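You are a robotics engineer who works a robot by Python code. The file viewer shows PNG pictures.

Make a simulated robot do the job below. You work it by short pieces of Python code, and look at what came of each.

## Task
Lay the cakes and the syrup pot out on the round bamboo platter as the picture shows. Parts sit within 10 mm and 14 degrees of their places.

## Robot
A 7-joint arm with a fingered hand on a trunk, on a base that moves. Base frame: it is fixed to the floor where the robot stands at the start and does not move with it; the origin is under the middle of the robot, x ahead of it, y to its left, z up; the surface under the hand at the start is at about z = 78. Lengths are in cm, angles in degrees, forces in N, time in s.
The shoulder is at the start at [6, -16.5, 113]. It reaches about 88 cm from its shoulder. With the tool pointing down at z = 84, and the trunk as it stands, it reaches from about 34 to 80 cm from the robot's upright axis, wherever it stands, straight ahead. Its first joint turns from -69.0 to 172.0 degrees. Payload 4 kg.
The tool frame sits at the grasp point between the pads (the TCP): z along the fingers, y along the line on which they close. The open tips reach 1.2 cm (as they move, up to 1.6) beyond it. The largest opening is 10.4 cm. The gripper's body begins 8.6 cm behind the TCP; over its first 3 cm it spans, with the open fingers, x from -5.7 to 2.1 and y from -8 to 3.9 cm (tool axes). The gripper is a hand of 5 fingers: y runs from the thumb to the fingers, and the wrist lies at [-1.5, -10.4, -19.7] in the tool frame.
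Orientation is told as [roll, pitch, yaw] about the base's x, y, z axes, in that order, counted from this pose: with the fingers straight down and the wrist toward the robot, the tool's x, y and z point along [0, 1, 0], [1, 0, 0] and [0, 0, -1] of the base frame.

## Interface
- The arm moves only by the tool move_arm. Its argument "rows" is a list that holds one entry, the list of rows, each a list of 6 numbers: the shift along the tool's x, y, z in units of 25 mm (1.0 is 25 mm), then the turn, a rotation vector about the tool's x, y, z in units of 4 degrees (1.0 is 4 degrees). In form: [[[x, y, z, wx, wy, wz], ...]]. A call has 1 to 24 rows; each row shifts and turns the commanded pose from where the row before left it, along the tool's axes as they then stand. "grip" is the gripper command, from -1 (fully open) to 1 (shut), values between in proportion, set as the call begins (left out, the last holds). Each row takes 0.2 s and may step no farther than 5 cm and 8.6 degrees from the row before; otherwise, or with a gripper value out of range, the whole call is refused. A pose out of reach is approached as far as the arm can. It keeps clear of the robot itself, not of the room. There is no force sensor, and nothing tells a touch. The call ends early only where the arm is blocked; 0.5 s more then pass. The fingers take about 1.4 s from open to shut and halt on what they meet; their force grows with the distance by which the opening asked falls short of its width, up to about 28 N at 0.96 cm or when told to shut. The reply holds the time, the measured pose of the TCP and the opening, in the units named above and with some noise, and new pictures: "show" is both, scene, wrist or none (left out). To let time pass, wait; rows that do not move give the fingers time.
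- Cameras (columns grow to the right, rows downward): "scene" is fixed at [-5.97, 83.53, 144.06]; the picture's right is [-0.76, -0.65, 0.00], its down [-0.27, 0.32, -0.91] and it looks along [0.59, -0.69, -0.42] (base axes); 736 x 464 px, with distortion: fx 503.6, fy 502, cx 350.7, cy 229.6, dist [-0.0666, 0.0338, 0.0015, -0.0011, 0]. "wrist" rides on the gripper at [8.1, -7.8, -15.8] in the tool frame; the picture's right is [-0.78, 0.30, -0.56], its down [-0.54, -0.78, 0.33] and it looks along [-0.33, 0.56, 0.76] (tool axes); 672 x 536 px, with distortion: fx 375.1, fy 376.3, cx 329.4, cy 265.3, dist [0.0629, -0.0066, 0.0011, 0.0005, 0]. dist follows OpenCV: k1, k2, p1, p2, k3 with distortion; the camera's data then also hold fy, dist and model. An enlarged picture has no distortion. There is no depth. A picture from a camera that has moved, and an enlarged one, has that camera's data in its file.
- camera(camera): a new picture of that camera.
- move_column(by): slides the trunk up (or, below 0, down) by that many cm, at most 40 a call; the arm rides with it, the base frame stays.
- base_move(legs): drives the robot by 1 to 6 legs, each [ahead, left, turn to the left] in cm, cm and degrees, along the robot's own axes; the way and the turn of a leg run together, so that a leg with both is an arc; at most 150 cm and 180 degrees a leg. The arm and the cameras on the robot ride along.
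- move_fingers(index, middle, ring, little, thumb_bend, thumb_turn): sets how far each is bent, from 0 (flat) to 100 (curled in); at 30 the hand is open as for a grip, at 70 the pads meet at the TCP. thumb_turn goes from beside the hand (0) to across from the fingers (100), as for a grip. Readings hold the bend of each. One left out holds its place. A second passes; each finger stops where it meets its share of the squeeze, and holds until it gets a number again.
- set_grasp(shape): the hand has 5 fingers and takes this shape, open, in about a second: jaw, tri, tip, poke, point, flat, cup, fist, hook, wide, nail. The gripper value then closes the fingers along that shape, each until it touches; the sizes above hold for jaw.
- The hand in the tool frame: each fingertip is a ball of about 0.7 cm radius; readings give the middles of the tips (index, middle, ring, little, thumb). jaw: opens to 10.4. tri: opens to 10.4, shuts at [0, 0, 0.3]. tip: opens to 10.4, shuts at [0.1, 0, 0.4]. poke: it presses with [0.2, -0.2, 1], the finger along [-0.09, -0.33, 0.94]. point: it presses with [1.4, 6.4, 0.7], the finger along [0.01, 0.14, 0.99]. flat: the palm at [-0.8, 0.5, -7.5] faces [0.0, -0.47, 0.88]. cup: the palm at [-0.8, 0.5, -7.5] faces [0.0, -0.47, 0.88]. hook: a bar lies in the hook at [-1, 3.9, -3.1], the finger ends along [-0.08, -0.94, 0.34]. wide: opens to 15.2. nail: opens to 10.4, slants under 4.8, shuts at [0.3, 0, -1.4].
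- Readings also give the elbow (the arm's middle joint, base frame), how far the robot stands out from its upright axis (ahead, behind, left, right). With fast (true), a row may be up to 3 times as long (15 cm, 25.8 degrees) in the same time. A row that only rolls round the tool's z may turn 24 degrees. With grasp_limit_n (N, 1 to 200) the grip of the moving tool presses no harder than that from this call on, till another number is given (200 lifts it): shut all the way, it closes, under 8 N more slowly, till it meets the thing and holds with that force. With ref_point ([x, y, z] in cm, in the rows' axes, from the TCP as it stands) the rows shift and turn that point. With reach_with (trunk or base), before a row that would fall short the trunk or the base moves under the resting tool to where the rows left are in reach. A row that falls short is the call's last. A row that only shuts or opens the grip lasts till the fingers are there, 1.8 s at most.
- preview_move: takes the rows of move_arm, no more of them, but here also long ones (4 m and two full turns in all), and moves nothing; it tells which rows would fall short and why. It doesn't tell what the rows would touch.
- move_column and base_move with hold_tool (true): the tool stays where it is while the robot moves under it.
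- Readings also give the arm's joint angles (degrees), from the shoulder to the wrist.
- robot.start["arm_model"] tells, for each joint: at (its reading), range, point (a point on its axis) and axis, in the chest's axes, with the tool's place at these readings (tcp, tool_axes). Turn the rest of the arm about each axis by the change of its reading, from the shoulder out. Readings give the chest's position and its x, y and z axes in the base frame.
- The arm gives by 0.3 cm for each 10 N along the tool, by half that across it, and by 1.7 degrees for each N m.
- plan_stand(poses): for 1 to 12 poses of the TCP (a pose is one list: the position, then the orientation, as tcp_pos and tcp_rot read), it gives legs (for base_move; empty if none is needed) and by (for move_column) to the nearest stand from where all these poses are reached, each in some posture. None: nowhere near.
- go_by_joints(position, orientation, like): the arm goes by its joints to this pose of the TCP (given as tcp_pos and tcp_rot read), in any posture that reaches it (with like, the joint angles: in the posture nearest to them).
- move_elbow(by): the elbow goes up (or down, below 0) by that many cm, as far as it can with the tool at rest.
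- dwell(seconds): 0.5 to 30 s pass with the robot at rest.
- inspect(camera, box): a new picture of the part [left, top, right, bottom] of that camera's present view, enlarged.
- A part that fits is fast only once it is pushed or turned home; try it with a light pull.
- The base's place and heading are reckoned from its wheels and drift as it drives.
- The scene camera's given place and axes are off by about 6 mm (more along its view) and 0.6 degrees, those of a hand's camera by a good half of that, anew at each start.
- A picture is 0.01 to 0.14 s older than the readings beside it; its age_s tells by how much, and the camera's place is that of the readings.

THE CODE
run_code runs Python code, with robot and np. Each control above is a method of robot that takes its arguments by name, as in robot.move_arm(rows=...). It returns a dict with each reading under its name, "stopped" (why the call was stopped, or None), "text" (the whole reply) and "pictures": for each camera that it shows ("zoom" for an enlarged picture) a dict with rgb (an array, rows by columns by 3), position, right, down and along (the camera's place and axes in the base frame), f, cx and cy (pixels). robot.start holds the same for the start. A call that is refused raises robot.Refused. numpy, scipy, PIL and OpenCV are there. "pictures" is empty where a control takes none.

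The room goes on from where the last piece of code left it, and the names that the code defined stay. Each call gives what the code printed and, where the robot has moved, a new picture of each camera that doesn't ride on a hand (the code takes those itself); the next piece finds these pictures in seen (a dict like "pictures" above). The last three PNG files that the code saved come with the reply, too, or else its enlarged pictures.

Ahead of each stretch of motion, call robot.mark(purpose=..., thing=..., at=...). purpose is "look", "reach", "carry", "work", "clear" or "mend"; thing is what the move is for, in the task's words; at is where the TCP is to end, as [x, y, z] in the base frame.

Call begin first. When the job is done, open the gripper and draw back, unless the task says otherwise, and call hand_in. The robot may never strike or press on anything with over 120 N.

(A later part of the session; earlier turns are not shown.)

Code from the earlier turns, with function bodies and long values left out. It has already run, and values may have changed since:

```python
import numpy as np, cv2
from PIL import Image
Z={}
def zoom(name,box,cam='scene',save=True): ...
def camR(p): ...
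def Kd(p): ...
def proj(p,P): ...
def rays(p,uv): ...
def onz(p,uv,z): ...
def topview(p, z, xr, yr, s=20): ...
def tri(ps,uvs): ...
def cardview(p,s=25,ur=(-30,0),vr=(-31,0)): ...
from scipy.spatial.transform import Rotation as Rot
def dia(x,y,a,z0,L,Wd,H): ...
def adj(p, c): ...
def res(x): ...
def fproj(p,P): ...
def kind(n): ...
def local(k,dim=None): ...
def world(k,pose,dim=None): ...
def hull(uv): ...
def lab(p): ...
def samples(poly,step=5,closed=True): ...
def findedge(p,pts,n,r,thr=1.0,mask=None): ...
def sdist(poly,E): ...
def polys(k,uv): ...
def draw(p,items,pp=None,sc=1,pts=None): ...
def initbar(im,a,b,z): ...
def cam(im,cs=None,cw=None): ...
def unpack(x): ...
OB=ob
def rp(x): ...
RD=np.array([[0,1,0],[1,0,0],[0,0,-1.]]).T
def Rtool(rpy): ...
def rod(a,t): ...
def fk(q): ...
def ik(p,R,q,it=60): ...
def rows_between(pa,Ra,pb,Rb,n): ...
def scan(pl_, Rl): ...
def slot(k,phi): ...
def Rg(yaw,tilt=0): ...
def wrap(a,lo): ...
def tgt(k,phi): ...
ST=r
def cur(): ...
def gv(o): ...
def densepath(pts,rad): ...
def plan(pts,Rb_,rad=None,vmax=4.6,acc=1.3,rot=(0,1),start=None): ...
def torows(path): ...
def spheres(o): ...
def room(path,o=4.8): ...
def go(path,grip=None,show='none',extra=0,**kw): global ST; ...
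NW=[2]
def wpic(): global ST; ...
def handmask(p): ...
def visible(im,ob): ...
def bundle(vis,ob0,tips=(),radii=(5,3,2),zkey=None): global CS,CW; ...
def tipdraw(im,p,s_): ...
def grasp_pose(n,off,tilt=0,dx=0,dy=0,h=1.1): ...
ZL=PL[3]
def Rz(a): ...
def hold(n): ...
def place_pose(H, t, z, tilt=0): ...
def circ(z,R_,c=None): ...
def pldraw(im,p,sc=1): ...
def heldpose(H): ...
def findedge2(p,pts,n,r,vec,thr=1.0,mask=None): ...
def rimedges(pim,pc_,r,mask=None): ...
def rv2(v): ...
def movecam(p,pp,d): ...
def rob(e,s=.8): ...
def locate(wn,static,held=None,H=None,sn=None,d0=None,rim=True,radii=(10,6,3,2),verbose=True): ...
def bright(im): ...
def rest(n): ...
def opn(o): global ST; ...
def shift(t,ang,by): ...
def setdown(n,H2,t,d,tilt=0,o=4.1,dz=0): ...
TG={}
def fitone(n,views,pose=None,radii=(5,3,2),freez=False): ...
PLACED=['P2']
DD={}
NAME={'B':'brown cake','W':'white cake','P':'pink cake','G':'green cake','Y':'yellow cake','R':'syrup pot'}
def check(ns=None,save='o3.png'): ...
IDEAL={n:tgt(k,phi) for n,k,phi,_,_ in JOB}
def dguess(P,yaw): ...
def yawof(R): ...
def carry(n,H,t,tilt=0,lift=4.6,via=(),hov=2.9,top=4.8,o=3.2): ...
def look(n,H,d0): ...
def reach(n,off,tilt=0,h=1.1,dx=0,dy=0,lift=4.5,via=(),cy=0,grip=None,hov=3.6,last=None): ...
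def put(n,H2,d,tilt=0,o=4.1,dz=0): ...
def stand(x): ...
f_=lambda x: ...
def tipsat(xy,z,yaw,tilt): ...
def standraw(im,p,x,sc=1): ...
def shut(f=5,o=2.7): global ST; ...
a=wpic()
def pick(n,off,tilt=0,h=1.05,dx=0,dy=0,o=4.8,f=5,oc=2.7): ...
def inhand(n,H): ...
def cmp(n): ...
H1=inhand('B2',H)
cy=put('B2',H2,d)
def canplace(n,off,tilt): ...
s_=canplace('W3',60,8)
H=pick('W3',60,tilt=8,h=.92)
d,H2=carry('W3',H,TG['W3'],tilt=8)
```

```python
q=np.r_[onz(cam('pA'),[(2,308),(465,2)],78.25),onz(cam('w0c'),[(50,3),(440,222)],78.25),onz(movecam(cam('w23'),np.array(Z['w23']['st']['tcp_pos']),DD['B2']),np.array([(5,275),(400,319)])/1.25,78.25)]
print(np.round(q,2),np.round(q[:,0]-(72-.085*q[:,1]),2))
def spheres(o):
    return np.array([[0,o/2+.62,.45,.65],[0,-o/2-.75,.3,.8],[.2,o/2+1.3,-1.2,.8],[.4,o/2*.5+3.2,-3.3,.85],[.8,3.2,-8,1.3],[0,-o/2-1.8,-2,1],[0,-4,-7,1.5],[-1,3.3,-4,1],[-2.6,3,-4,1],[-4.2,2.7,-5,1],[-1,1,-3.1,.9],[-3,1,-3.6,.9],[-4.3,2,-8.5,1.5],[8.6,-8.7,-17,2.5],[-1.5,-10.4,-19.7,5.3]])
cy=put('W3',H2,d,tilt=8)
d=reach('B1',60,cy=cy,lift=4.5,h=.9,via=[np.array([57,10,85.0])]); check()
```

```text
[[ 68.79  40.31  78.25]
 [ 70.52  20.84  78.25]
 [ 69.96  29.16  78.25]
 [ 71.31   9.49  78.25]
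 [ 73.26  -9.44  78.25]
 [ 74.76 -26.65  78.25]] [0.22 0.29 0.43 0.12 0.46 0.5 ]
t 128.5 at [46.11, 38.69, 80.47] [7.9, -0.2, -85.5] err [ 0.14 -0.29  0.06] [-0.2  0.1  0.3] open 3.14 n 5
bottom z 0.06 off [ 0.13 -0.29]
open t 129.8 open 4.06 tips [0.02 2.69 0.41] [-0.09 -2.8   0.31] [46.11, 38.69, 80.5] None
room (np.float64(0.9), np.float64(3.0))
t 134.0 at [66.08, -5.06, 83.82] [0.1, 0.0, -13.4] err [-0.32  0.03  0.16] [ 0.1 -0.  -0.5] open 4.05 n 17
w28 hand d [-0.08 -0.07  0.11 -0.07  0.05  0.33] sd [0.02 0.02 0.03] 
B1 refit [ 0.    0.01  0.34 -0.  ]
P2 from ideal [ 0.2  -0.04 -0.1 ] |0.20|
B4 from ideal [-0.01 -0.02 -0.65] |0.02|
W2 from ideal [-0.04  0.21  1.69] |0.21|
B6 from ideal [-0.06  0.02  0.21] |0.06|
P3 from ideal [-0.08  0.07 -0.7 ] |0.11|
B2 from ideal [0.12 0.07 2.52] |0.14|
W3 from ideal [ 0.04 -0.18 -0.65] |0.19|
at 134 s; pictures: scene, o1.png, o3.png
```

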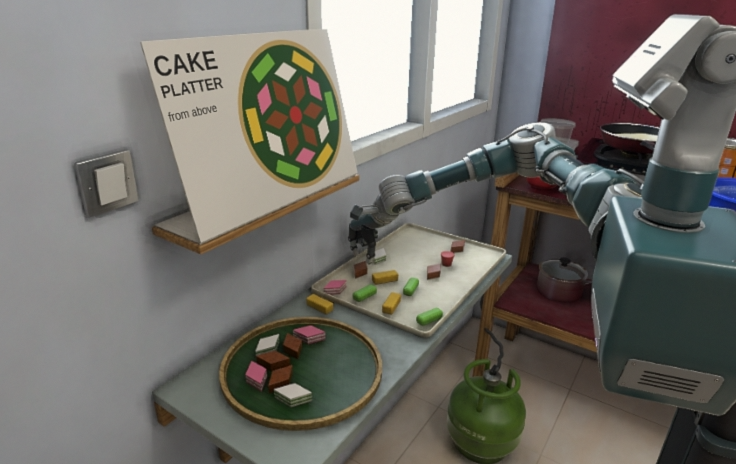

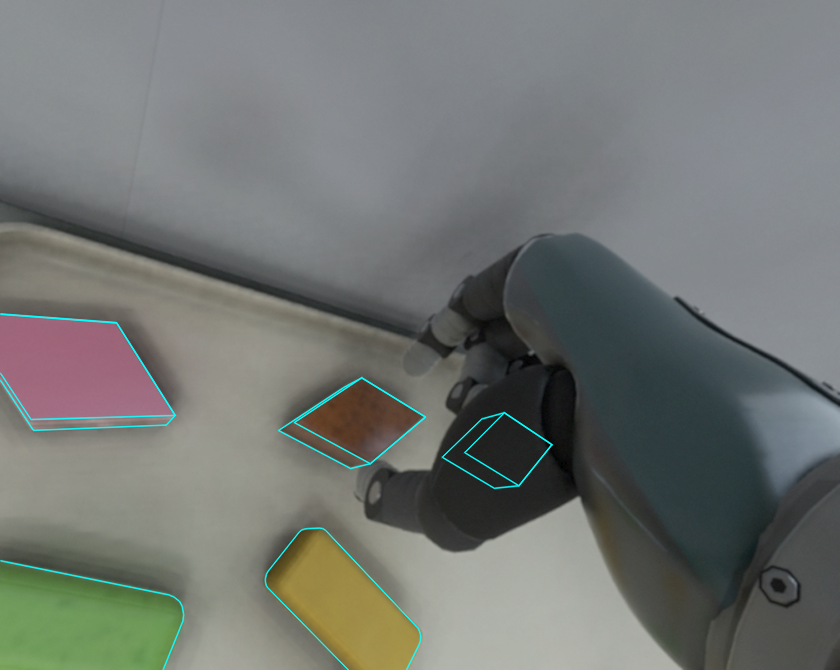

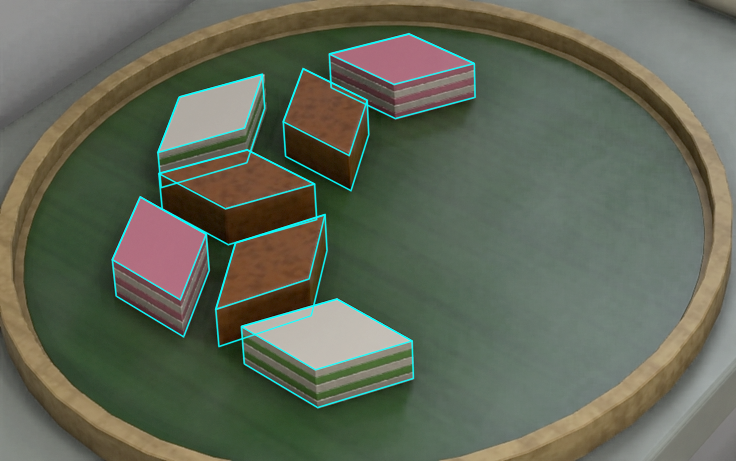

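```python
H=pick('B1',60,h=.92,o=4.5,dy=.12); TG['B1']=shift(IDEAL['B1'],125,.25)
d,H2=carry('B1',H,TG['B1']); print(H2[0],ST['fingertips'])
```

```text
t 135.5 at [66.52, -4.92, 79.76] [0.1, 0.1, -12.9] err [-0.09  0.11 -0.21] [ 0.1  0.1 -0. ] open 4.48 n 5
shut t 136.6 open 3.27 tips [-0.04  2.09  0.39] [ 0.   -2.4   0.29] gap 4.49 None
room (np.float64(1.1), np.float64(3.3))
t 140.4 at [45.8, 34.3, 82.48] [-0.4, -0.1, 34.9] err [-0.1  -0.08 -0.22] [-0.3 -0.3  0. ] open 3.16 n 15
joints [95.5, 27.5, -115.7, 106.6, -133.1, 56.2, -95.8]
w29 hand d [ 0.09 -0.55  0.07  0.17 -0.25 -0.02] sd [0.01 0.01 0.03] in hand [0.19 0.08 0.16 0.22 2.19 1.02] sd [0.03 0.02 0.04]
[ 0.13454214 -0.04949419  1.24790772] [[-0.04, 2.09, 0.39], [-0.79, -0.24, -5.7], [-2.46, -0.48, -6.29], [-3.68, -0.61, -6.88], [0.11, -2.29, 0.29]]
at 140 s; pictures: scene, o1.png, o2.png
```

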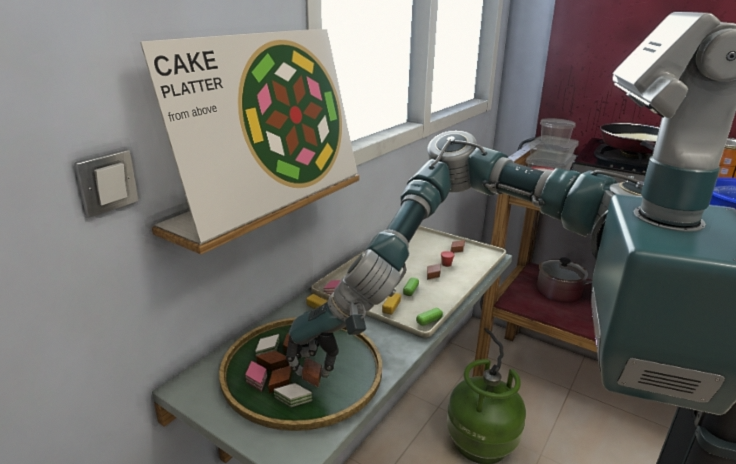

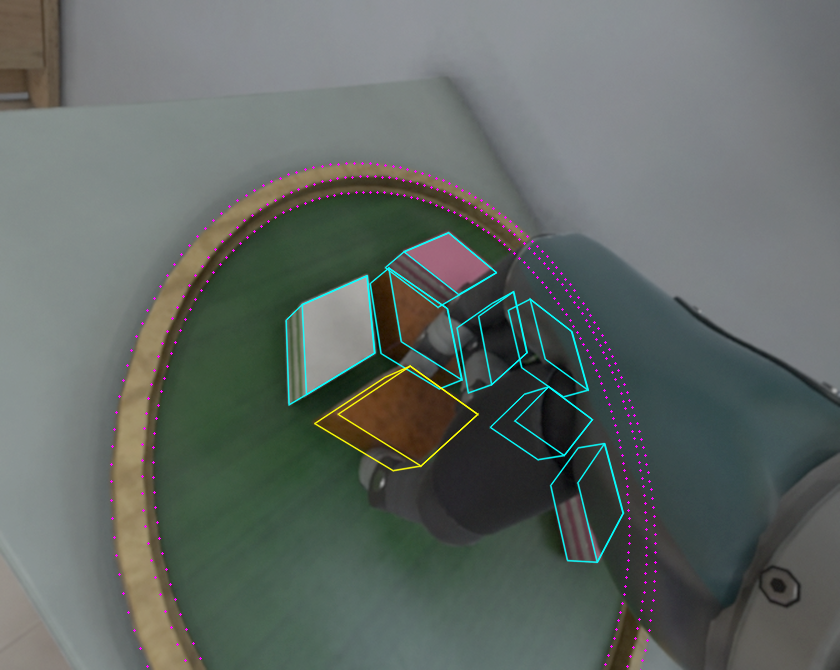

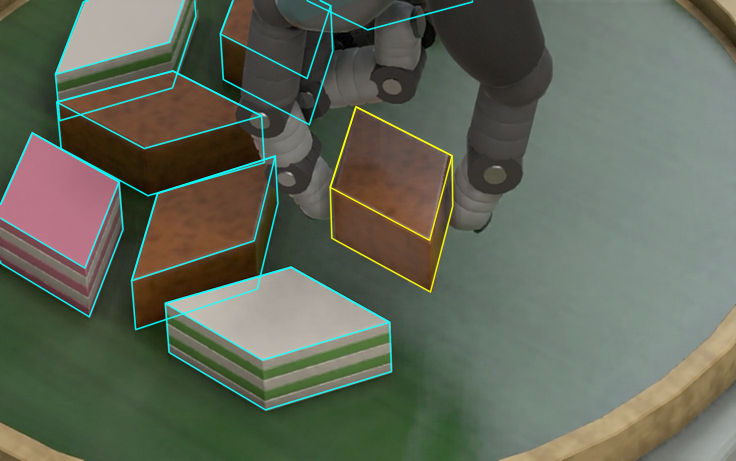

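```python
cy=put('B1',H2,d,o=3.9)
d=reach('P1',60,cy=cy,lift=4.5,h=1.0,tilt=6,hov=3.2,via=[np.array([57.5,15,84.3])]); check()
```

```text
t 141.7 at [46.06, 34.24, 80.07] [0.3, 0.0, 35.8] err [ 0.12 -0.03  0.15] [ 0.2  0.2 -0.1] open 3.16 n 5
bottom z 0.15 off [ 0.11 -0.03]
open t 143.2 open 3.85 tips [0.   2.54 0.46] [ 0.05 -2.61  0.28] [45.98, 34.28, 79.96] None
room (np.float64(2.4), np.float64(0.4))
Traceback (most recent call last):
  File "code51", line 3, in <module>
    d=reach('P1',60,cy=cy,lift=4.5,h=1.0,tilt=6,hov=3.2,via=[np.array([57.5,15,84.3])]); check()
  File "code29", line 8, in reach
    rm=room(path,4.8); print('room',rm); assert rm[0]>.7 and rm[1]>1.2
                                                ^^^^^^^^^^^^^^^^^^^^^^
AssertionError
at 143 s; pictures: scene
```

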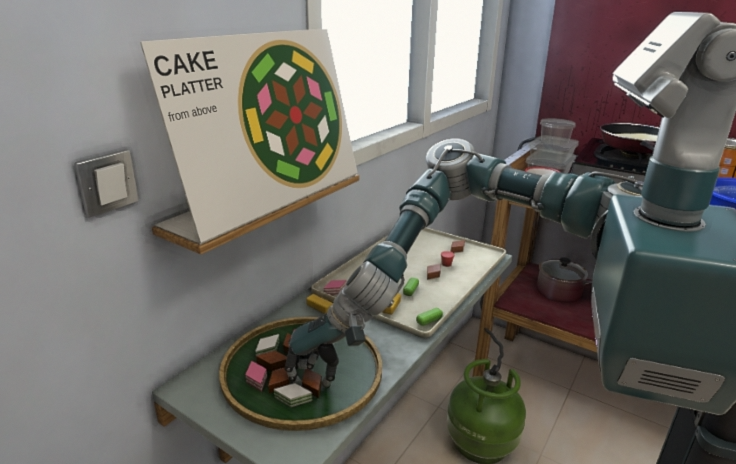

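```python
def reach(n,off,tilt=0,h=1.0,dx=0,dy=0,lift=4.5,via=(),cy=0,grip=None,hov=3.6,top=5.4,o=4.8,pitch=0,dry=False,lo=-100):
    P,R=grasp_pose(n,off,tilt,dx,dy,h); pp,R0_=cur(); sh=R0_[:,1]*cy
    pre=[(pp,R0_),(pp+sh*.7+[0,0,.05],R0_)]; s0=pp+sh+[0,0,.15] if abs(cy)>.12 else pp
    path=plan([s0*[1,1,0]+[0,0,pp[2]+lift],*via,P+[0,0,top],P+[0,0,hov]],R,rad=[(lift-2.3,7)]+[(10,10)]*len(via)+[(8,top-hov)],rot=(4,-3),start=(s0,R0_))
    path=pre+path if abs(cy)>.12 else path
    rm=room(path,o); print('room',rm)
    pv=robot.preview_move(rows=[torows(path)[:24]])['text'].split('\n')[0]
    if dry: print(pv,len(path)); return
    assert rm[0]>.5 and rm[1]>1.2; assert pv.startswith('every'),pv
    robot.mark(purpose='reach',thing=NAME[n[0]],at=[float(v) for v in P])
    go(path,grip=grip); a=wpic()
    d,_,im,_=locate(a,{k:v for k,v in OB.items() if k not in PLACED},rim=False,radii=(12,7,4,2))
    pc_=movecam(cam(a),np.array(Z[a]['st']['tcp_pos']),d); g=fitone(n,[(Z[a],pc_,handmask(Z[a]),1)]); print(n,'refit',np.round(g-OB[n],2)); OB[n]=g
    Image.fromarray(bright(im)).save('o1.png'); DD[n]=d; return d
print(canplace('P1',60,16))
d=reach('P1',60,cy=cy,lift=4.5,h=1.0,tilt=16,hov=3.1,top=4.5,via=[np.array([57.5,15,84.5])]); check()
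```

```text
every row is in reach
room (np.float64(2.9), np.float64(3.2))
t 147.1 at [65.37, 5.92, 83.48] [15.7, -0.1, -43.5] err [0.12 0.14 0.24] [-0.3  0.1 -0.1] open 3.85 n 17
w30 hand d [-0.22 -0.22  0.02  0.05 -0.13  0.15] sd [0.02 0.02 0.03] 
P1 refit [0.03 0.11 1.4  0.  ]
P2 from ideal [ 0.2  -0.04  0.09] |0.21|
B4 from ideal [-0.01 -0.02 -0.59] |0.02|
W2 from ideal [-0.04  0.2   1.67] |0.21|
B6 from ideal [-0.06  0.02  0.17] |0.06|
P3 from ideal [-0.08  0.07 -0.75] |0.11|
B2 from ideal [0.12 0.07 2.5 ] |0.14|
W3 from ideal [ 0.04 -0.19 -0.5 ] |0.19|
B1 from ideal [-0.26  0.29  0.42] |0.39|
at 147 s; pictures: scene, o1.png, o3.png
```

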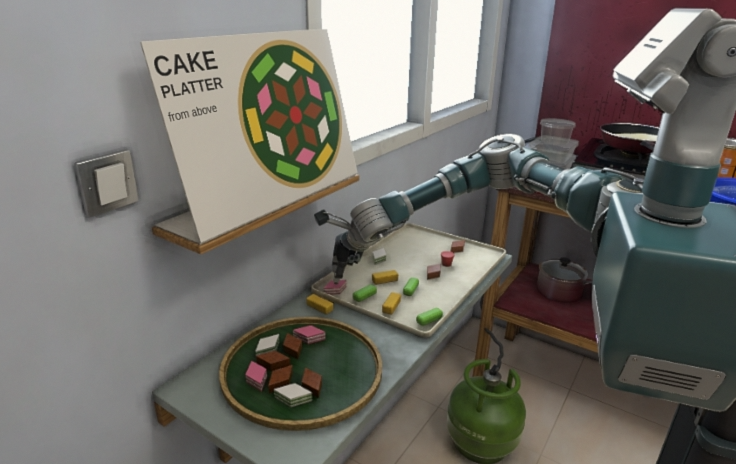

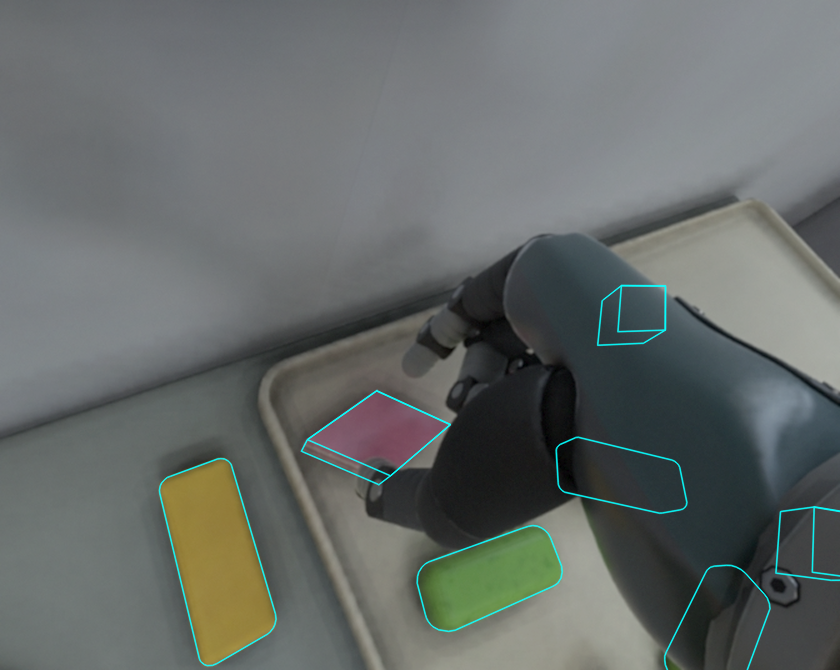

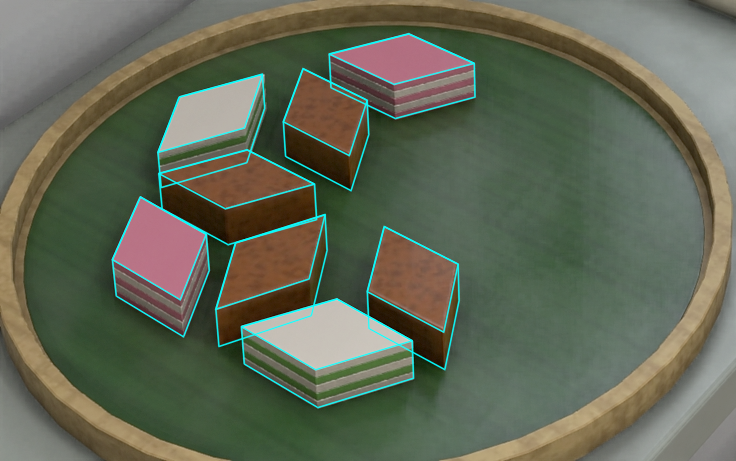

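```python
H=pick('P1',60,tilt=16,h=1.0,o=4.5,dy=.1); TG['P1']=shift(IDEAL['P1'],180,.15)
d,H2=carry('P1',H,TG['P1'],tilt=16,lift=4.2); print(H2[0],ST['fingertips'])
```

```text
t 148.5 at [65.49, 5.99, 79.93] [16.1, 0.2, -42.1] err [-0.09 -0.06 -0.19] [0.2 0.1 0. ] open 4.4 n 5
shut t 149.8 open 3.16 tips [-0.02  2.15  0.44] [-0.02 -2.32  0.31] gap 4.47 None
room (np.float64(2.8), np.float64(3.5))
t 152.8 at [42.05, 30.49, 83.04] [16.3, 0.0, -25.1] err [-0.13 -0.21  0.12] [ 0.3 -0.1  0.1] open 3.07 n 13
joints [85.9, 24.3, -107.6, 116.0, -136.6, 95.5, -32.0]
w31 hand d [-0.02 -0.49 -0.16 -0.04 -0.23 -0.01] sd [0.01 0.01 0.02] in hand [-0.04 -0.24 -0.17 -0.44  0.61  0.01] sd [0.02 0.02 0.04]
[-0.17379017 -0.28923523  1.05298783] [[-0.02, 2.15, 0.44], [-0.86, -0.24, -5.79], [-2.45, -0.55, -6.4], [-3.55, -0.57, -6.97], [-0.02, -2.32, 0.31]]
at 153 s; pictures: scene, o1.png, o2.png
```

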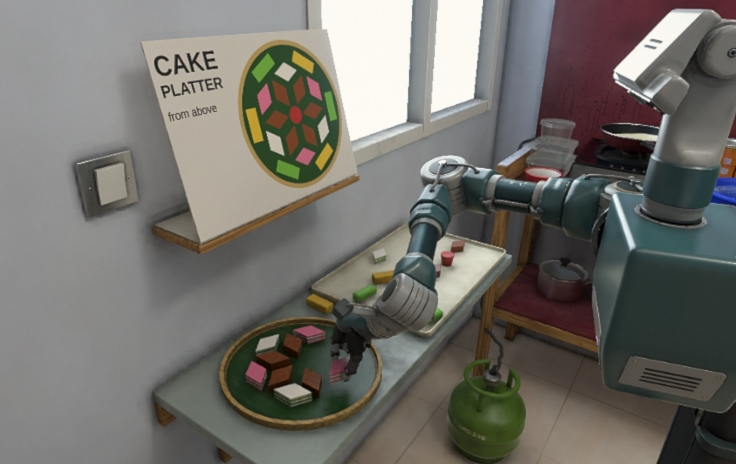

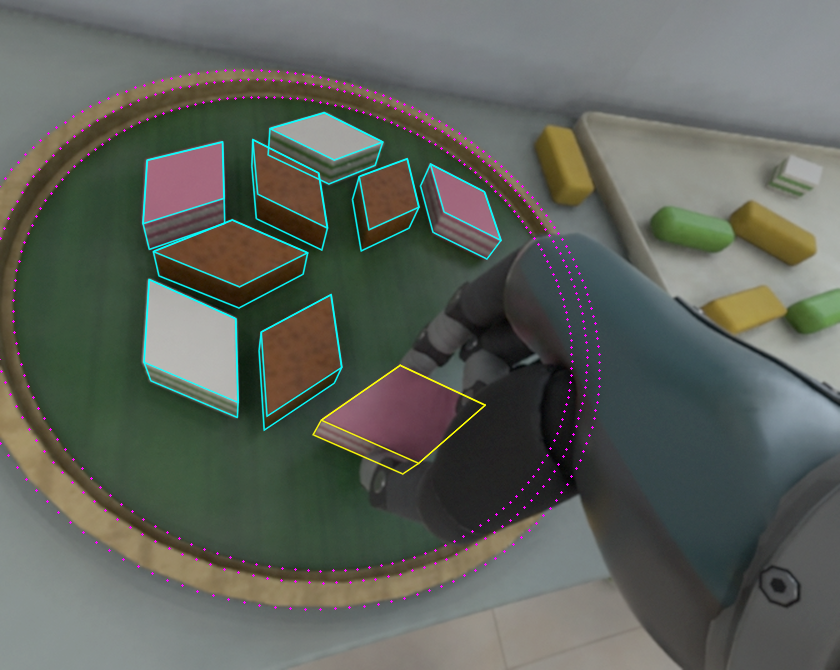

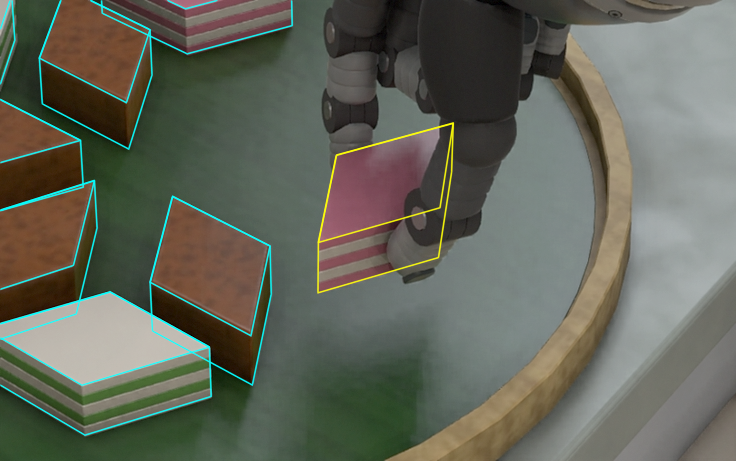

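```python
cy=put('P1',H2,d,tilt=16,dz=.1,o=4.2)
print(canplace('B3',60,6))
d=reach('B3',60,cy=cy*.6,lift=4.8,h=1.1,tilt=6); check()
```

```text
t 154.1 at [42.49, 30.71, 80.06] [15.5, -0.2, -25.0] err [ 0.14  0.06 -0.  ] [-0.5  0.   0. ] open 3.09 n 5
bottom z 0.09 off [0.14 0.05]
open t 155.6 open 4.07 tips [-0.05  2.83  0.43] [-0.02 -2.91  0.26] [42.45, 30.61, 80.01] None
every row is in reach
room (np.float64(16.9), np.float64(12.6))
t 160.9 at [54.12, -33.67, 83.69] [6.2, 0.0, -36.7] err [ 0.36  0.1  -0.16] [ 0.2 -0.1  0.3] open 4.11 n 22
w32 hand d [-0.02  0.25  0.15 -0.4  -0.14  0.14] sd [0.02 0.02 0.03] 
B3 refit [-0.    0.02  0.26 -0.  ]
P2 from ideal [ 0.2  -0.04 -0.12] |0.20|
B4 from ideal [-0.01 -0.02 -0.58] |0.02|
W2 from ideal [-0.04  0.2   1.6 ] |0.21|
B6 from ideal [-0.06  0.02  0.19] |0.06|
P3 from ideal [-0.07  0.07 -0.68] |0.10|
B2 from ideal [0.12 0.07 2.51] |0.14|
W3 from ideal [ 0.03 -0.19 -0.51] |0.19|
B1 from ideal [-0.27  0.29  0.5 ] |0.40|
P1 from ideal [ 0.08 -0.15 -1.53] |0.17|
at 161 s; pictures: scene, o1.png, o3.png
```

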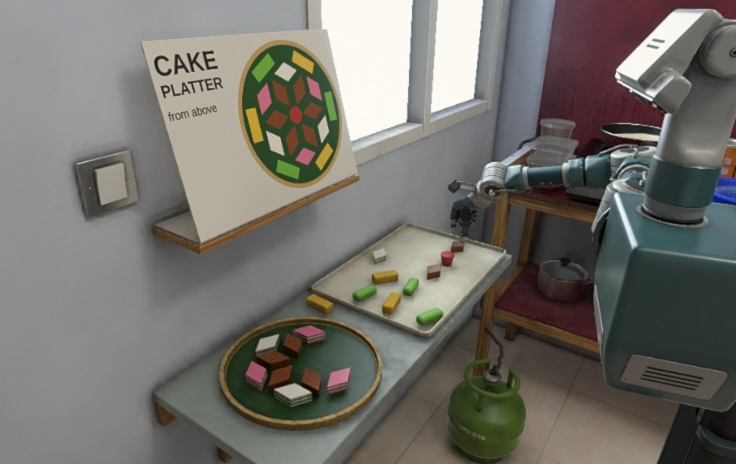

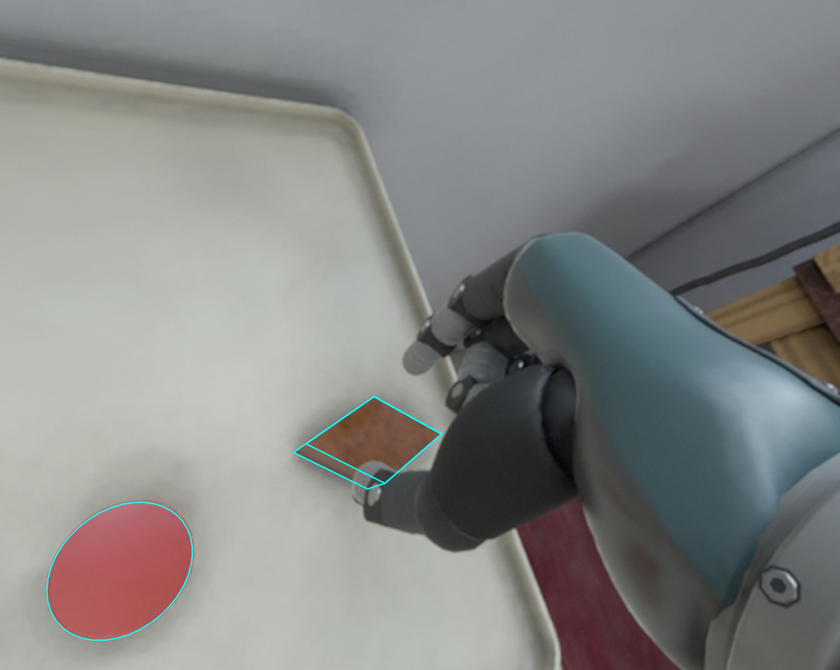

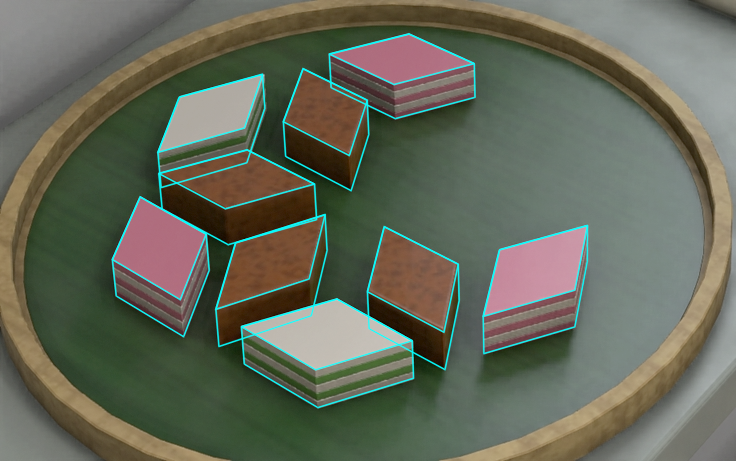

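```python
H=pick('B3',60,tilt=6,h=1.0); TG['B3']=shift(IDEAL['B3'],195,.3)
d,H2=carry('B3',H,TG['B3'],tilt=6,lift=5.6); print(H2[0],ST['fingertips'])
```

```text
t 162.2 at [53.59, -34.0, 80.04] [5.8, 0.3, -37.2] err [-0.19 -0.    0.04] [ 0.   0.4 -0.3] open 4.59 n 5
shut t 163.5 open 3.27 tips [0.18 2.09 0.41] [ 0.   -2.39  0.25] gap 4.49 None
room (np.float64(13.8), np.float64(4.3))
t 167.9 at [46.25, 28.09, 83.15] [6.5, 0.0, -85.2] err [-0.19  0.03 -0.12] [ 0.  -0.5  0.3] open 3.24 n 19
joints [82.9, 12.7, -98.5, 81.3, -104.5, 115.4, -3.8]
w33 hand d [-0.23 -0.31 -0.1  -0.3   0.05  0.03] sd [0.01 0.01 0.01] in hand [ 0.17  0.02 -0.26  2.03  0.56  0.78] sd [0.01 0.02 0.02]
[ 0.19002477 -0.13872179  1.19423612] [[0.18, 2.09, 0.41], [-0.82, -0.24, -5.7], [-2.56, -0.53, -6.44], [-3.72, -0.57, -6.95], [0.1, -2.38, 0.28]]
at 168 s; pictures: scene, o1.png, o2.png
```

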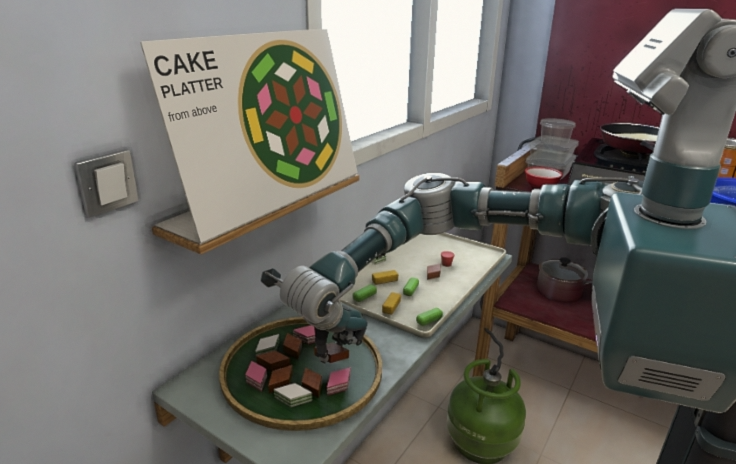

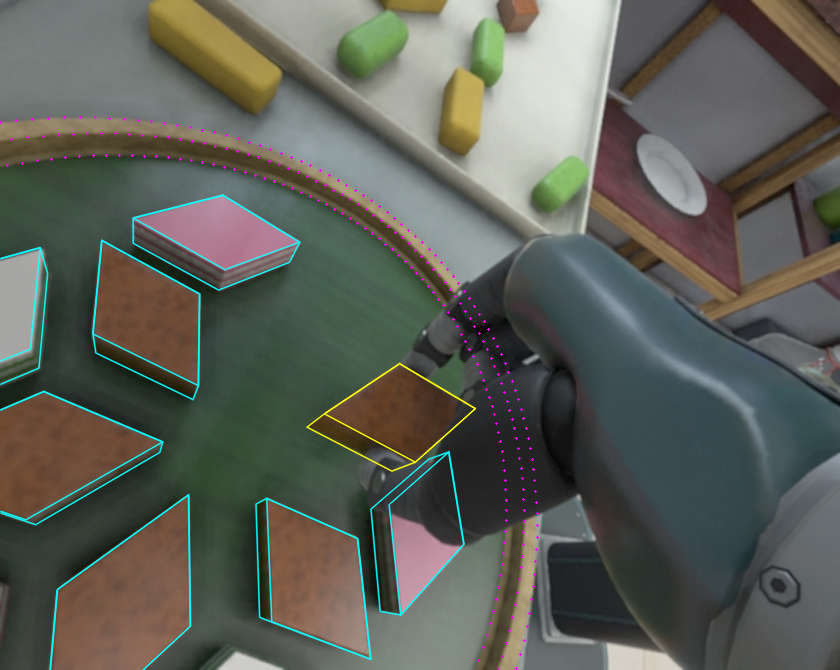

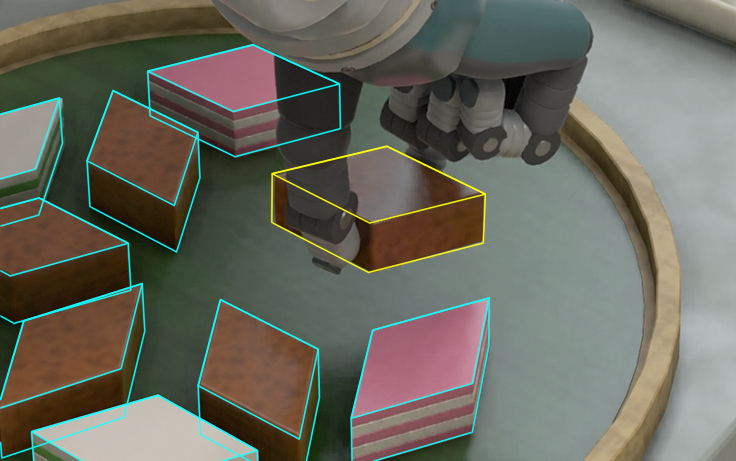

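```python
P,R=place_pose(H2,TG['B3'],ZL,6); s_=robot.preview_move(rows=[torows(plan([P-d[:3]],R))])['text'].split('\n')[0]; print(s_); assert s_.startswith('every')
cy=put('B3',H2,d,tilt=6,o=4.0,dz=.05)
d=reach('W1',60,cy=cy,lift=4.5,h=1.0,via=[np.array([56,8,85.0])],o=4.5); check()
```

```text
every row is in reach
t 169.1 at [46.33, 27.88, 80.09] [6.1, -0.1, -85.3] err [ 0.12 -0.06  0.03] [-0.1 -0.1 -0.4] open 3.24 n 5
bottom z 0.08 off [ 0.13 -0.06]
open t 170.6 open 4.01 tips [0.05 2.66 0.4 ] [-0.01 -2.78  0.27] [46.3, 27.87, 80.07] None
room (np.float64(0.9), np.float64(4.1))
t 174.4 at [67.43, -14.07, 83.5] [0.0, 0.3, -12.8] err [ 0.18  0.18 -0.26] [0.1 0.3 0.1] open 4.03 n 17
w34 hand d [ 0.02 -0.05  0.   -0.03  0.07 -0.05] sd [0.02 0.03 0.03] 
W1 refit [ 0.02  0.   -0.7  -0.  ]
P2 from ideal [ 0.19 -0.04 -0.06] |0.20|
B4 from ideal [-0.01 -0.02 -0.64] |0.02|
W2 from ideal [-0.04  0.2   1.66] |0.21|
B6 from ideal [-0.06  0.02  0.16] |0.07|
P3 from ideal [-0.07  0.07 -0.76] |0.10|
B2 from ideal [0.12 0.07 2.51] |0.14|
W3 from ideal [ 0.04 -0.19 -0.56] |0.19|
B1 from ideal [-0.27  0.29  0.55] |0.39|
P1 from ideal [ 0.08 -0.15 -1.52] |0.17|
B3 from ideal [-0.2  -0.2  -0.16] |0.28|
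at 174 s; pictures: scene, o1.png, o3.png
```

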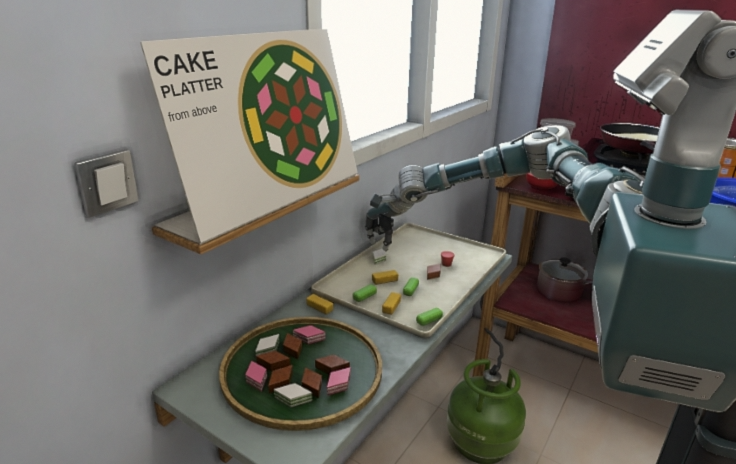

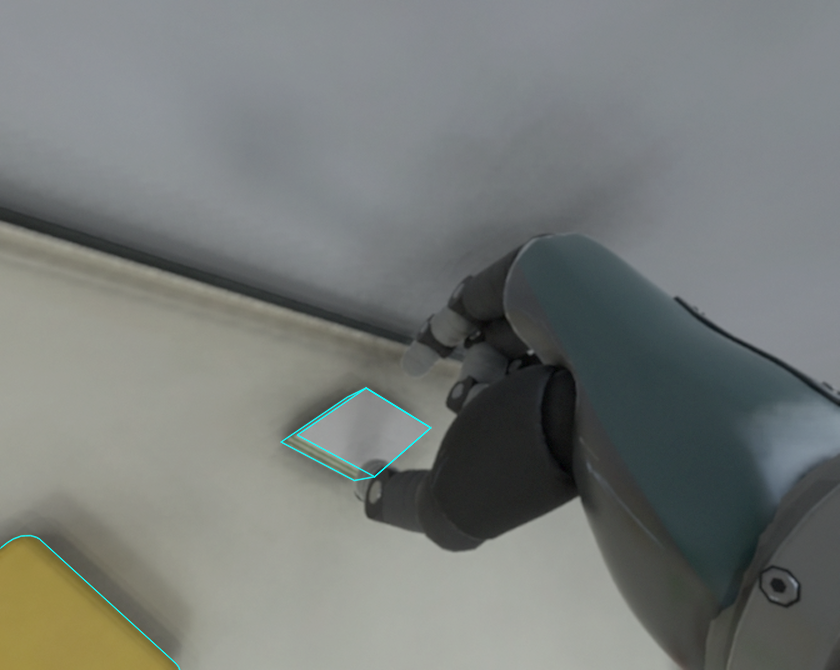

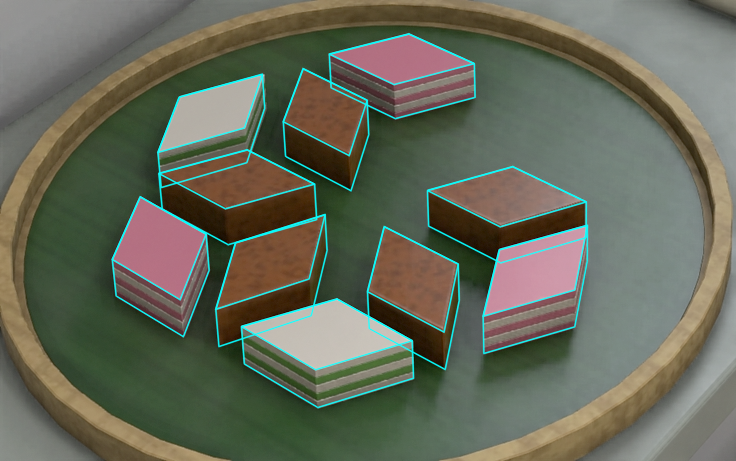

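```python
H=pick('W1',60,h=1.0,o=4.6); TG['W1']=shift(IDEAL['W1'],240,.1)
d,H2=carry('W1',H,TG['W1']); print(H2[0],ST['fingertips'])
```

```text
t 175.7 at [67.29, -14.4, 80.35] [-0.1, -0.3, -13.4] err [ 0.04 -0.21  0.2 ] [-0.2 -0.3  0.2] open 4.48 n 5
shut t 177.0 open 3.09 tips [-0.04  2.21  0.42] [-0.01 -2.37  0.21] gap 4.58 None
room (np.float64(1.1), np.float64(5.5))
t 180.4 at [47.31, 23.34, 83.37] [0.1, 0.4, 34.6] err [-0.09  0.07  0.12] [-0.1  0.4 -0.4] open 2.91 n 15
joints [96.2, 47.4, -116.4, 116.7, -134.6, 52.5, -105.0]
w35 hand d [ 0.11 -0.27 -0.02  0.18 -0.19 -0.01] sd [0.01 0.01 0.02] in hand [ 0.08 -0.18  0.05  0.15 -1.61 -0.98] sd [0.02 0.01 0.02]
[ 0.22046898 -0.23220623  1.68719796] [[0.07, 2.33, 0.38], [-0.77, -0.22, -5.69], [-2.5, -0.57, -6.4], [-3.58, -0.58, -6.89], [-0.01, -2.37, 0.21]]
at 180 s; pictures: scene, o1.png, o2.png
```

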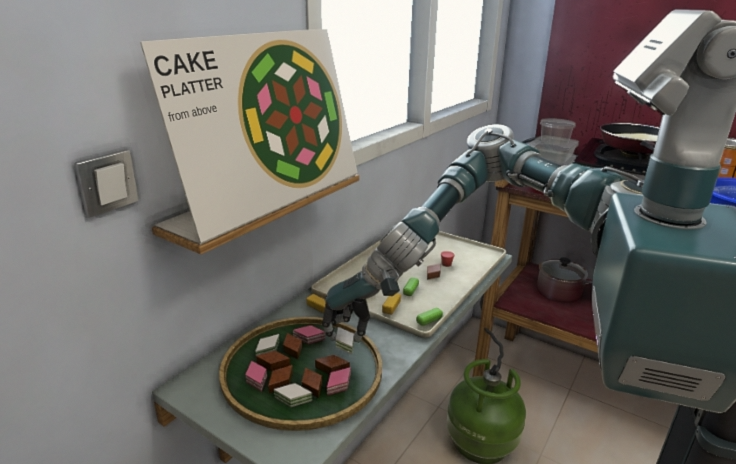

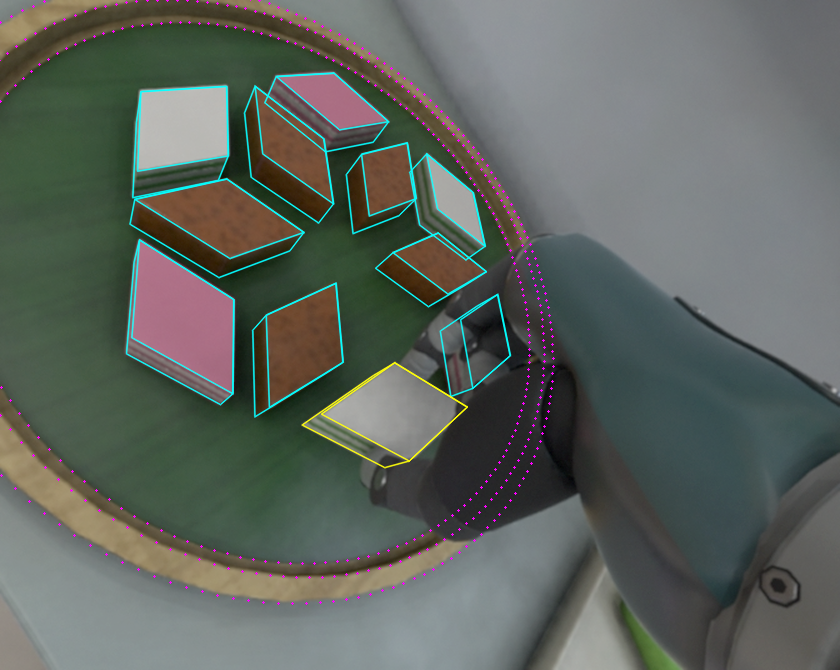

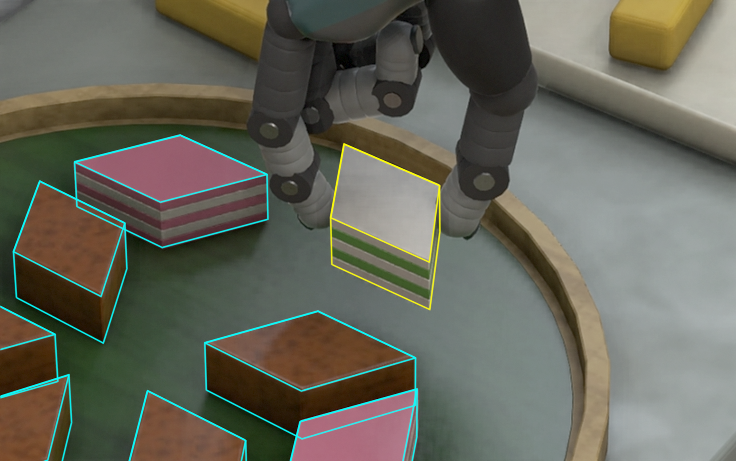

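```python
cy=put('W1',H2,d)
d=reach('B5',60,cy=cy,lift=4.5,h=1.2); check()
```

```text
t 182.4 at [47.65, 23.14, 80.47] [0.0, -0.3, 34.1] err [0.07 0.01 0.02] [ 0.2 -0.2  0.1] open 3.05 n 5
bottom z 0.01 off [0.08 0.02]
open t 183.9 open 4.09 tips [-0.04  2.84  0.4 ] [ 0.03 -2.77  0.3 ] [47.62, 23.1, 80.42] None
room (np.float64(17.0), np.float64(12.3))
t 187.9 at [51.35, -16.86, 83.83] [0.1, 0.1, -27.4] err [ 0.07 -0.14 -0.13] [0.1 0.  0.2] open 4.13 n 17
w36 hand d [-0.19 -0.04  0.12 -0.13 -0.14 -0.05] sd [0.02 0.02 0.04] 
B5 refit [-0.01 -0.01  0.26 -0.  ]
P2 from ideal [ 0.2  -0.04  0.05] |0.20|
B4 from ideal [-0.01 -0.02 -0.63] |0.02|
W2 from ideal [-0.04  0.21  1.68] |0.21|
B6 from ideal [-0.06  0.02  0.17] |0.07|
P3 from ideal [-0.08  0.07 -0.62] |0.11|
B2 from ideal [0.12 0.07 2.5 ] |0.14|
W3 from ideal [ 0.03 -0.19 -0.54] |0.19|
B1 from ideal [-0.26  0.29  0.55] |0.39|
P1 from ideal [ 0.09 -0.15 -1.49] |0.17|
B3 from ideal [-0.2  -0.21  0.03] |0.29|
W1 from ideal [ 0.12 -0.04 -1.35] |0.13|
at 188 s; pictures: scene, o1.png, o3.png
```

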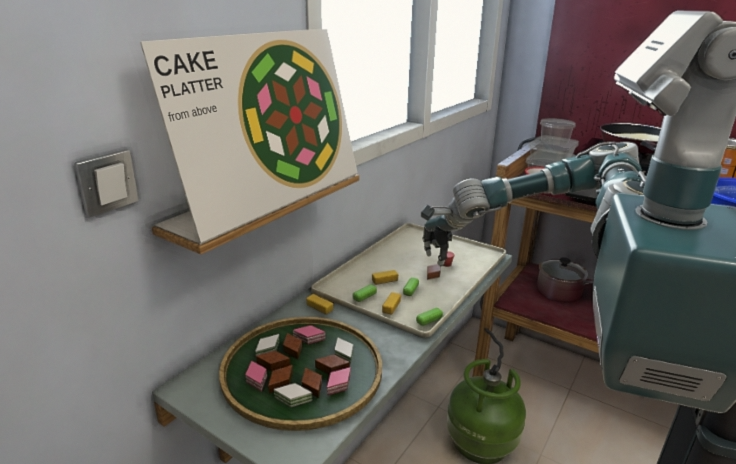

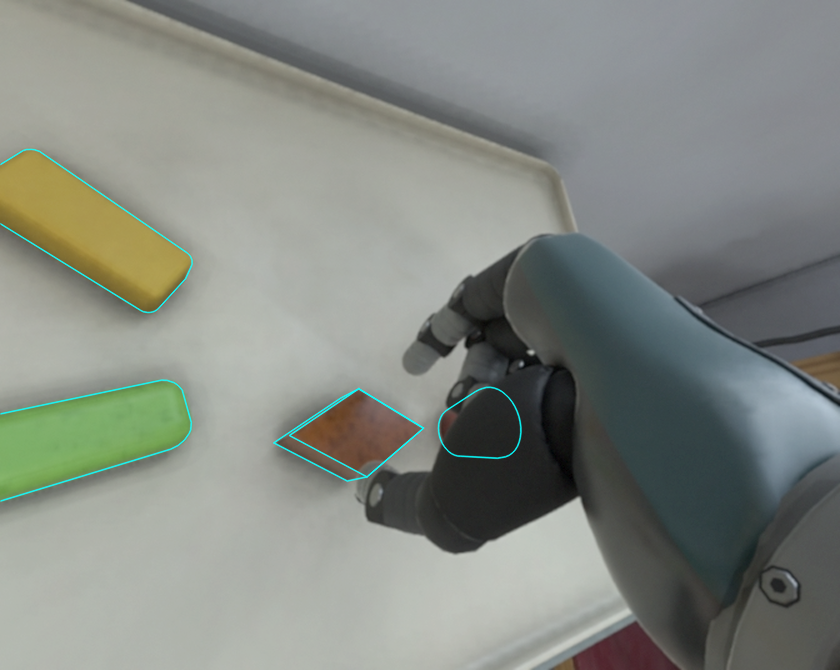

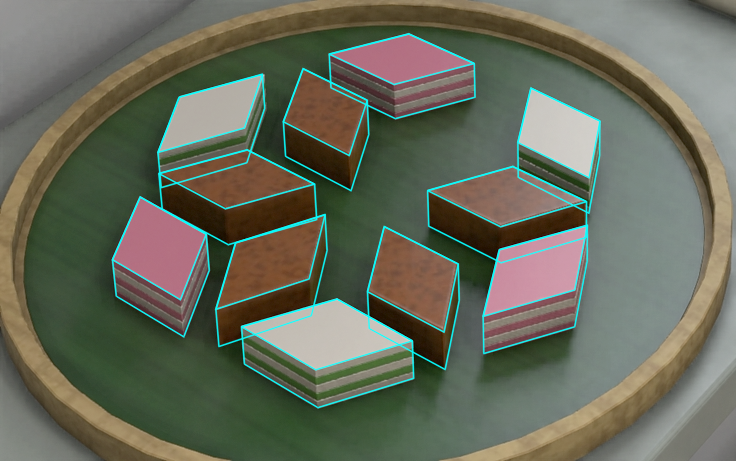

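```python
rel=[]
for i in range(3,NW[0]+1):
    p=Z['w%d'%i]; s_=p['st']; R=Rtool(s_['tcp_rot']); rel.append(np.r_[R.T@(p['position']-s_['tcp_pos']),np.degrees(Rot.from_matrix(R.T@camR(p).T).as_rotvec())])
rel=np.array(rel); print(np.round(rel.mean(0),2),np.round(rel.std(0),3))
for i in range(3): 
    q=robot.camera(camera='wrist'); print(q['pictures']['wrist']['position'],q['pictures']['wrist']['age_s'])
print(Z[a]['position'],Z['w%d'%NW[0]]['position'])
```

```text
[  8.03  -7.81 -15.88 -38.54  38.48 143.61] [0.088 0.104 0.086 0.137 0.092 0.088]
[48.35 -6.24 99.59] 0.025
[48.35 -6.24 99.59] 0.025
[48.35 -6.24 99.59] 0.025
[43.85 42.39 99.35] [48.35 -6.24 99.59]
at 188 s; pictures: none, as the robot has not moved
```

```python
MP=rel.mean(0)[:3]; MR=rv2(rel.mean(0)[3:])
def sync(nm):
    global ST
    p=Z[nm]; R=Rot.from_matrix(camR(p).T@MR.T).as_matrix(); ST=dict(ST)
    ST['tcp_pos']=[float(v) for v in np.round(p['position']-R@MP,3)]; ST['tcp_rot']=[float(v) for v in np.round(Rot.from_matrix(R@RD.T).as_euler('xyz',degrees=True),2)]
    p['st']={k:ST[k] for k in ('tcp_pos','tcp_rot','opening','fingertips')}
def wpic():
    rr=robot.camera(camera='wrist'); NW[0]+=1; nm='w%d'%NW[0]; Z[nm]=rr['pictures']['wrist']; sync(nm); return nm
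print(ST['tcp_pos'],ST['tcp_rot']); sync('w%d'%NW[0]); print(ST['tcp_pos'],ST['tcp_rot'])
H=pick('B5',60,h=1.25); TG['B5']=shift(IDEAL['B5'],150,.15)
d,H2=carry('B5',H,TG['B5'],hov=2.5,top=4.6); print(H2[0],ST['fingertips'])
```

```text
[51.35, -16.86, 83.83] [0.1, 0.1, -27.4]
[51.585, -16.928, 83.686] [0.14, 0.02, -27.46]
t 189.3 at [51.35, -16.54, 80.31] [0.1, 0.1, -27.4] err [-0.11  0.15  0.03] [ 0.1  0.  -0.1] open 4.67 n 5
shut t 190.8 open 3.01 tips [0.04 2.08 0.39] [-0.03 -2.45  0.27] gap 4.53 None
room (np.float64(13.3), np.float64(8.4))
t 194.2 at [51.71, 26.11, 82.82] [0.0, 0.2, -25.0] err [-0.29  0.09 -0.14] [0.1 0.2 0.3] open 3.01 n 15
joints [86.4, 27.0, -104.2, 96.9, -128.0, 92.9, -59.8]
w37 hand d [-0.22 -0.55  0.01 -0.24 -0.14 -0.01] sd [0.01 0.01 0.01] in hand [-0.04  0.1   0.05 -0.27  0.83  0.54] sd [0.01 0.02 0.02]
[-0.09210347 -0.05457336  1.72854867] [[-0.01, 2.1, 0.42], [-0.76, -0.3, -5.65], [-2.45, -0.66, -6.36], [-3.7, -0.55, -6.95], [0.01, -2.33, 0.31]]
at 194 s; pictures: scene, o1.png, o2.png
```

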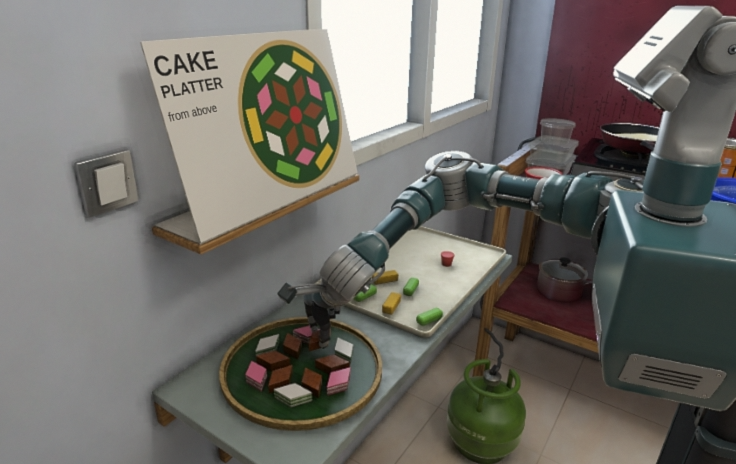

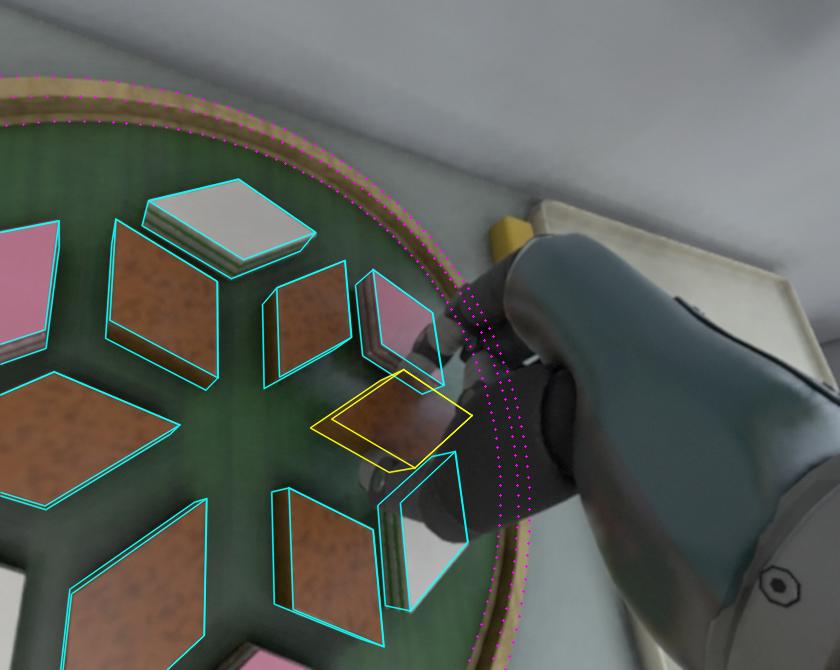

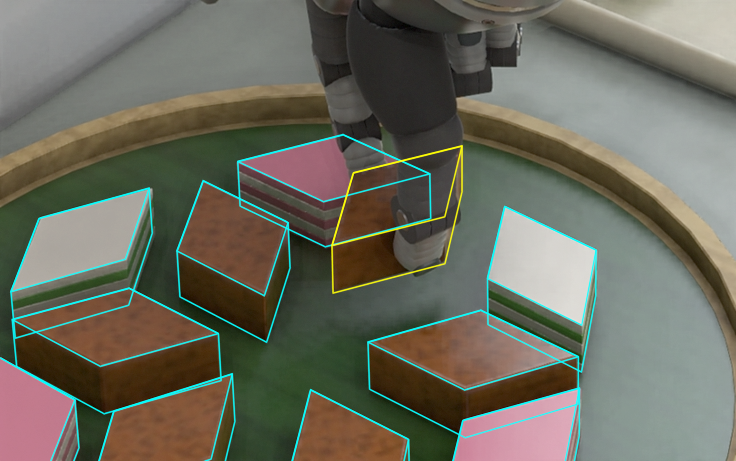

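```python
P,R=place_pose(H2,TG['B5'],ZL+1.25); pp,_=cur(); P=P-d[:3]
go(plan([P],Rz(-d[5])@R,vmax=.8,acc=.5))
d,H2=look('B5',H2,d); pp,R=cur(); c=pp+d[:3]+R@H2[0]; print('off',np.round(c-np.r_[TG['B5'][:2],ZL],2))
ny=R[:2,1]; print('faces from cake centre: pink',(world('D',OB['P2'])[:4,:2]@ny).min()-c[:2]@ny,'brown',(world('D',OB['B3'])[:4,:2]@ny).max()-c[:2]@ny,H2[0])
```

```text
t 195.4 at [52.01, 25.9, 81.82] [0.1, 0.2, -25.0] err [ 0.1  -0.23  0.1 ] [ 0.2  0.1 -0.2] open 3.09 n 4
w38 hand d [-0.12 -0.51 -0.18 -0.19 -0.09  0.08] sd [0.01 0.   0.01] in hand [-0.01  0.01 -0.    0.81  0.12  0.01] sd [0.01 0.02 0.02]
off [ 0.2  -0.1   1.32]
faces from cake centre: pink 3.3717782690986553 brown -4.196319076016106 [-0.10404669 -0.05369299  1.72498054]
at 195 s; pictures: scene, o1.png, o2.png
```

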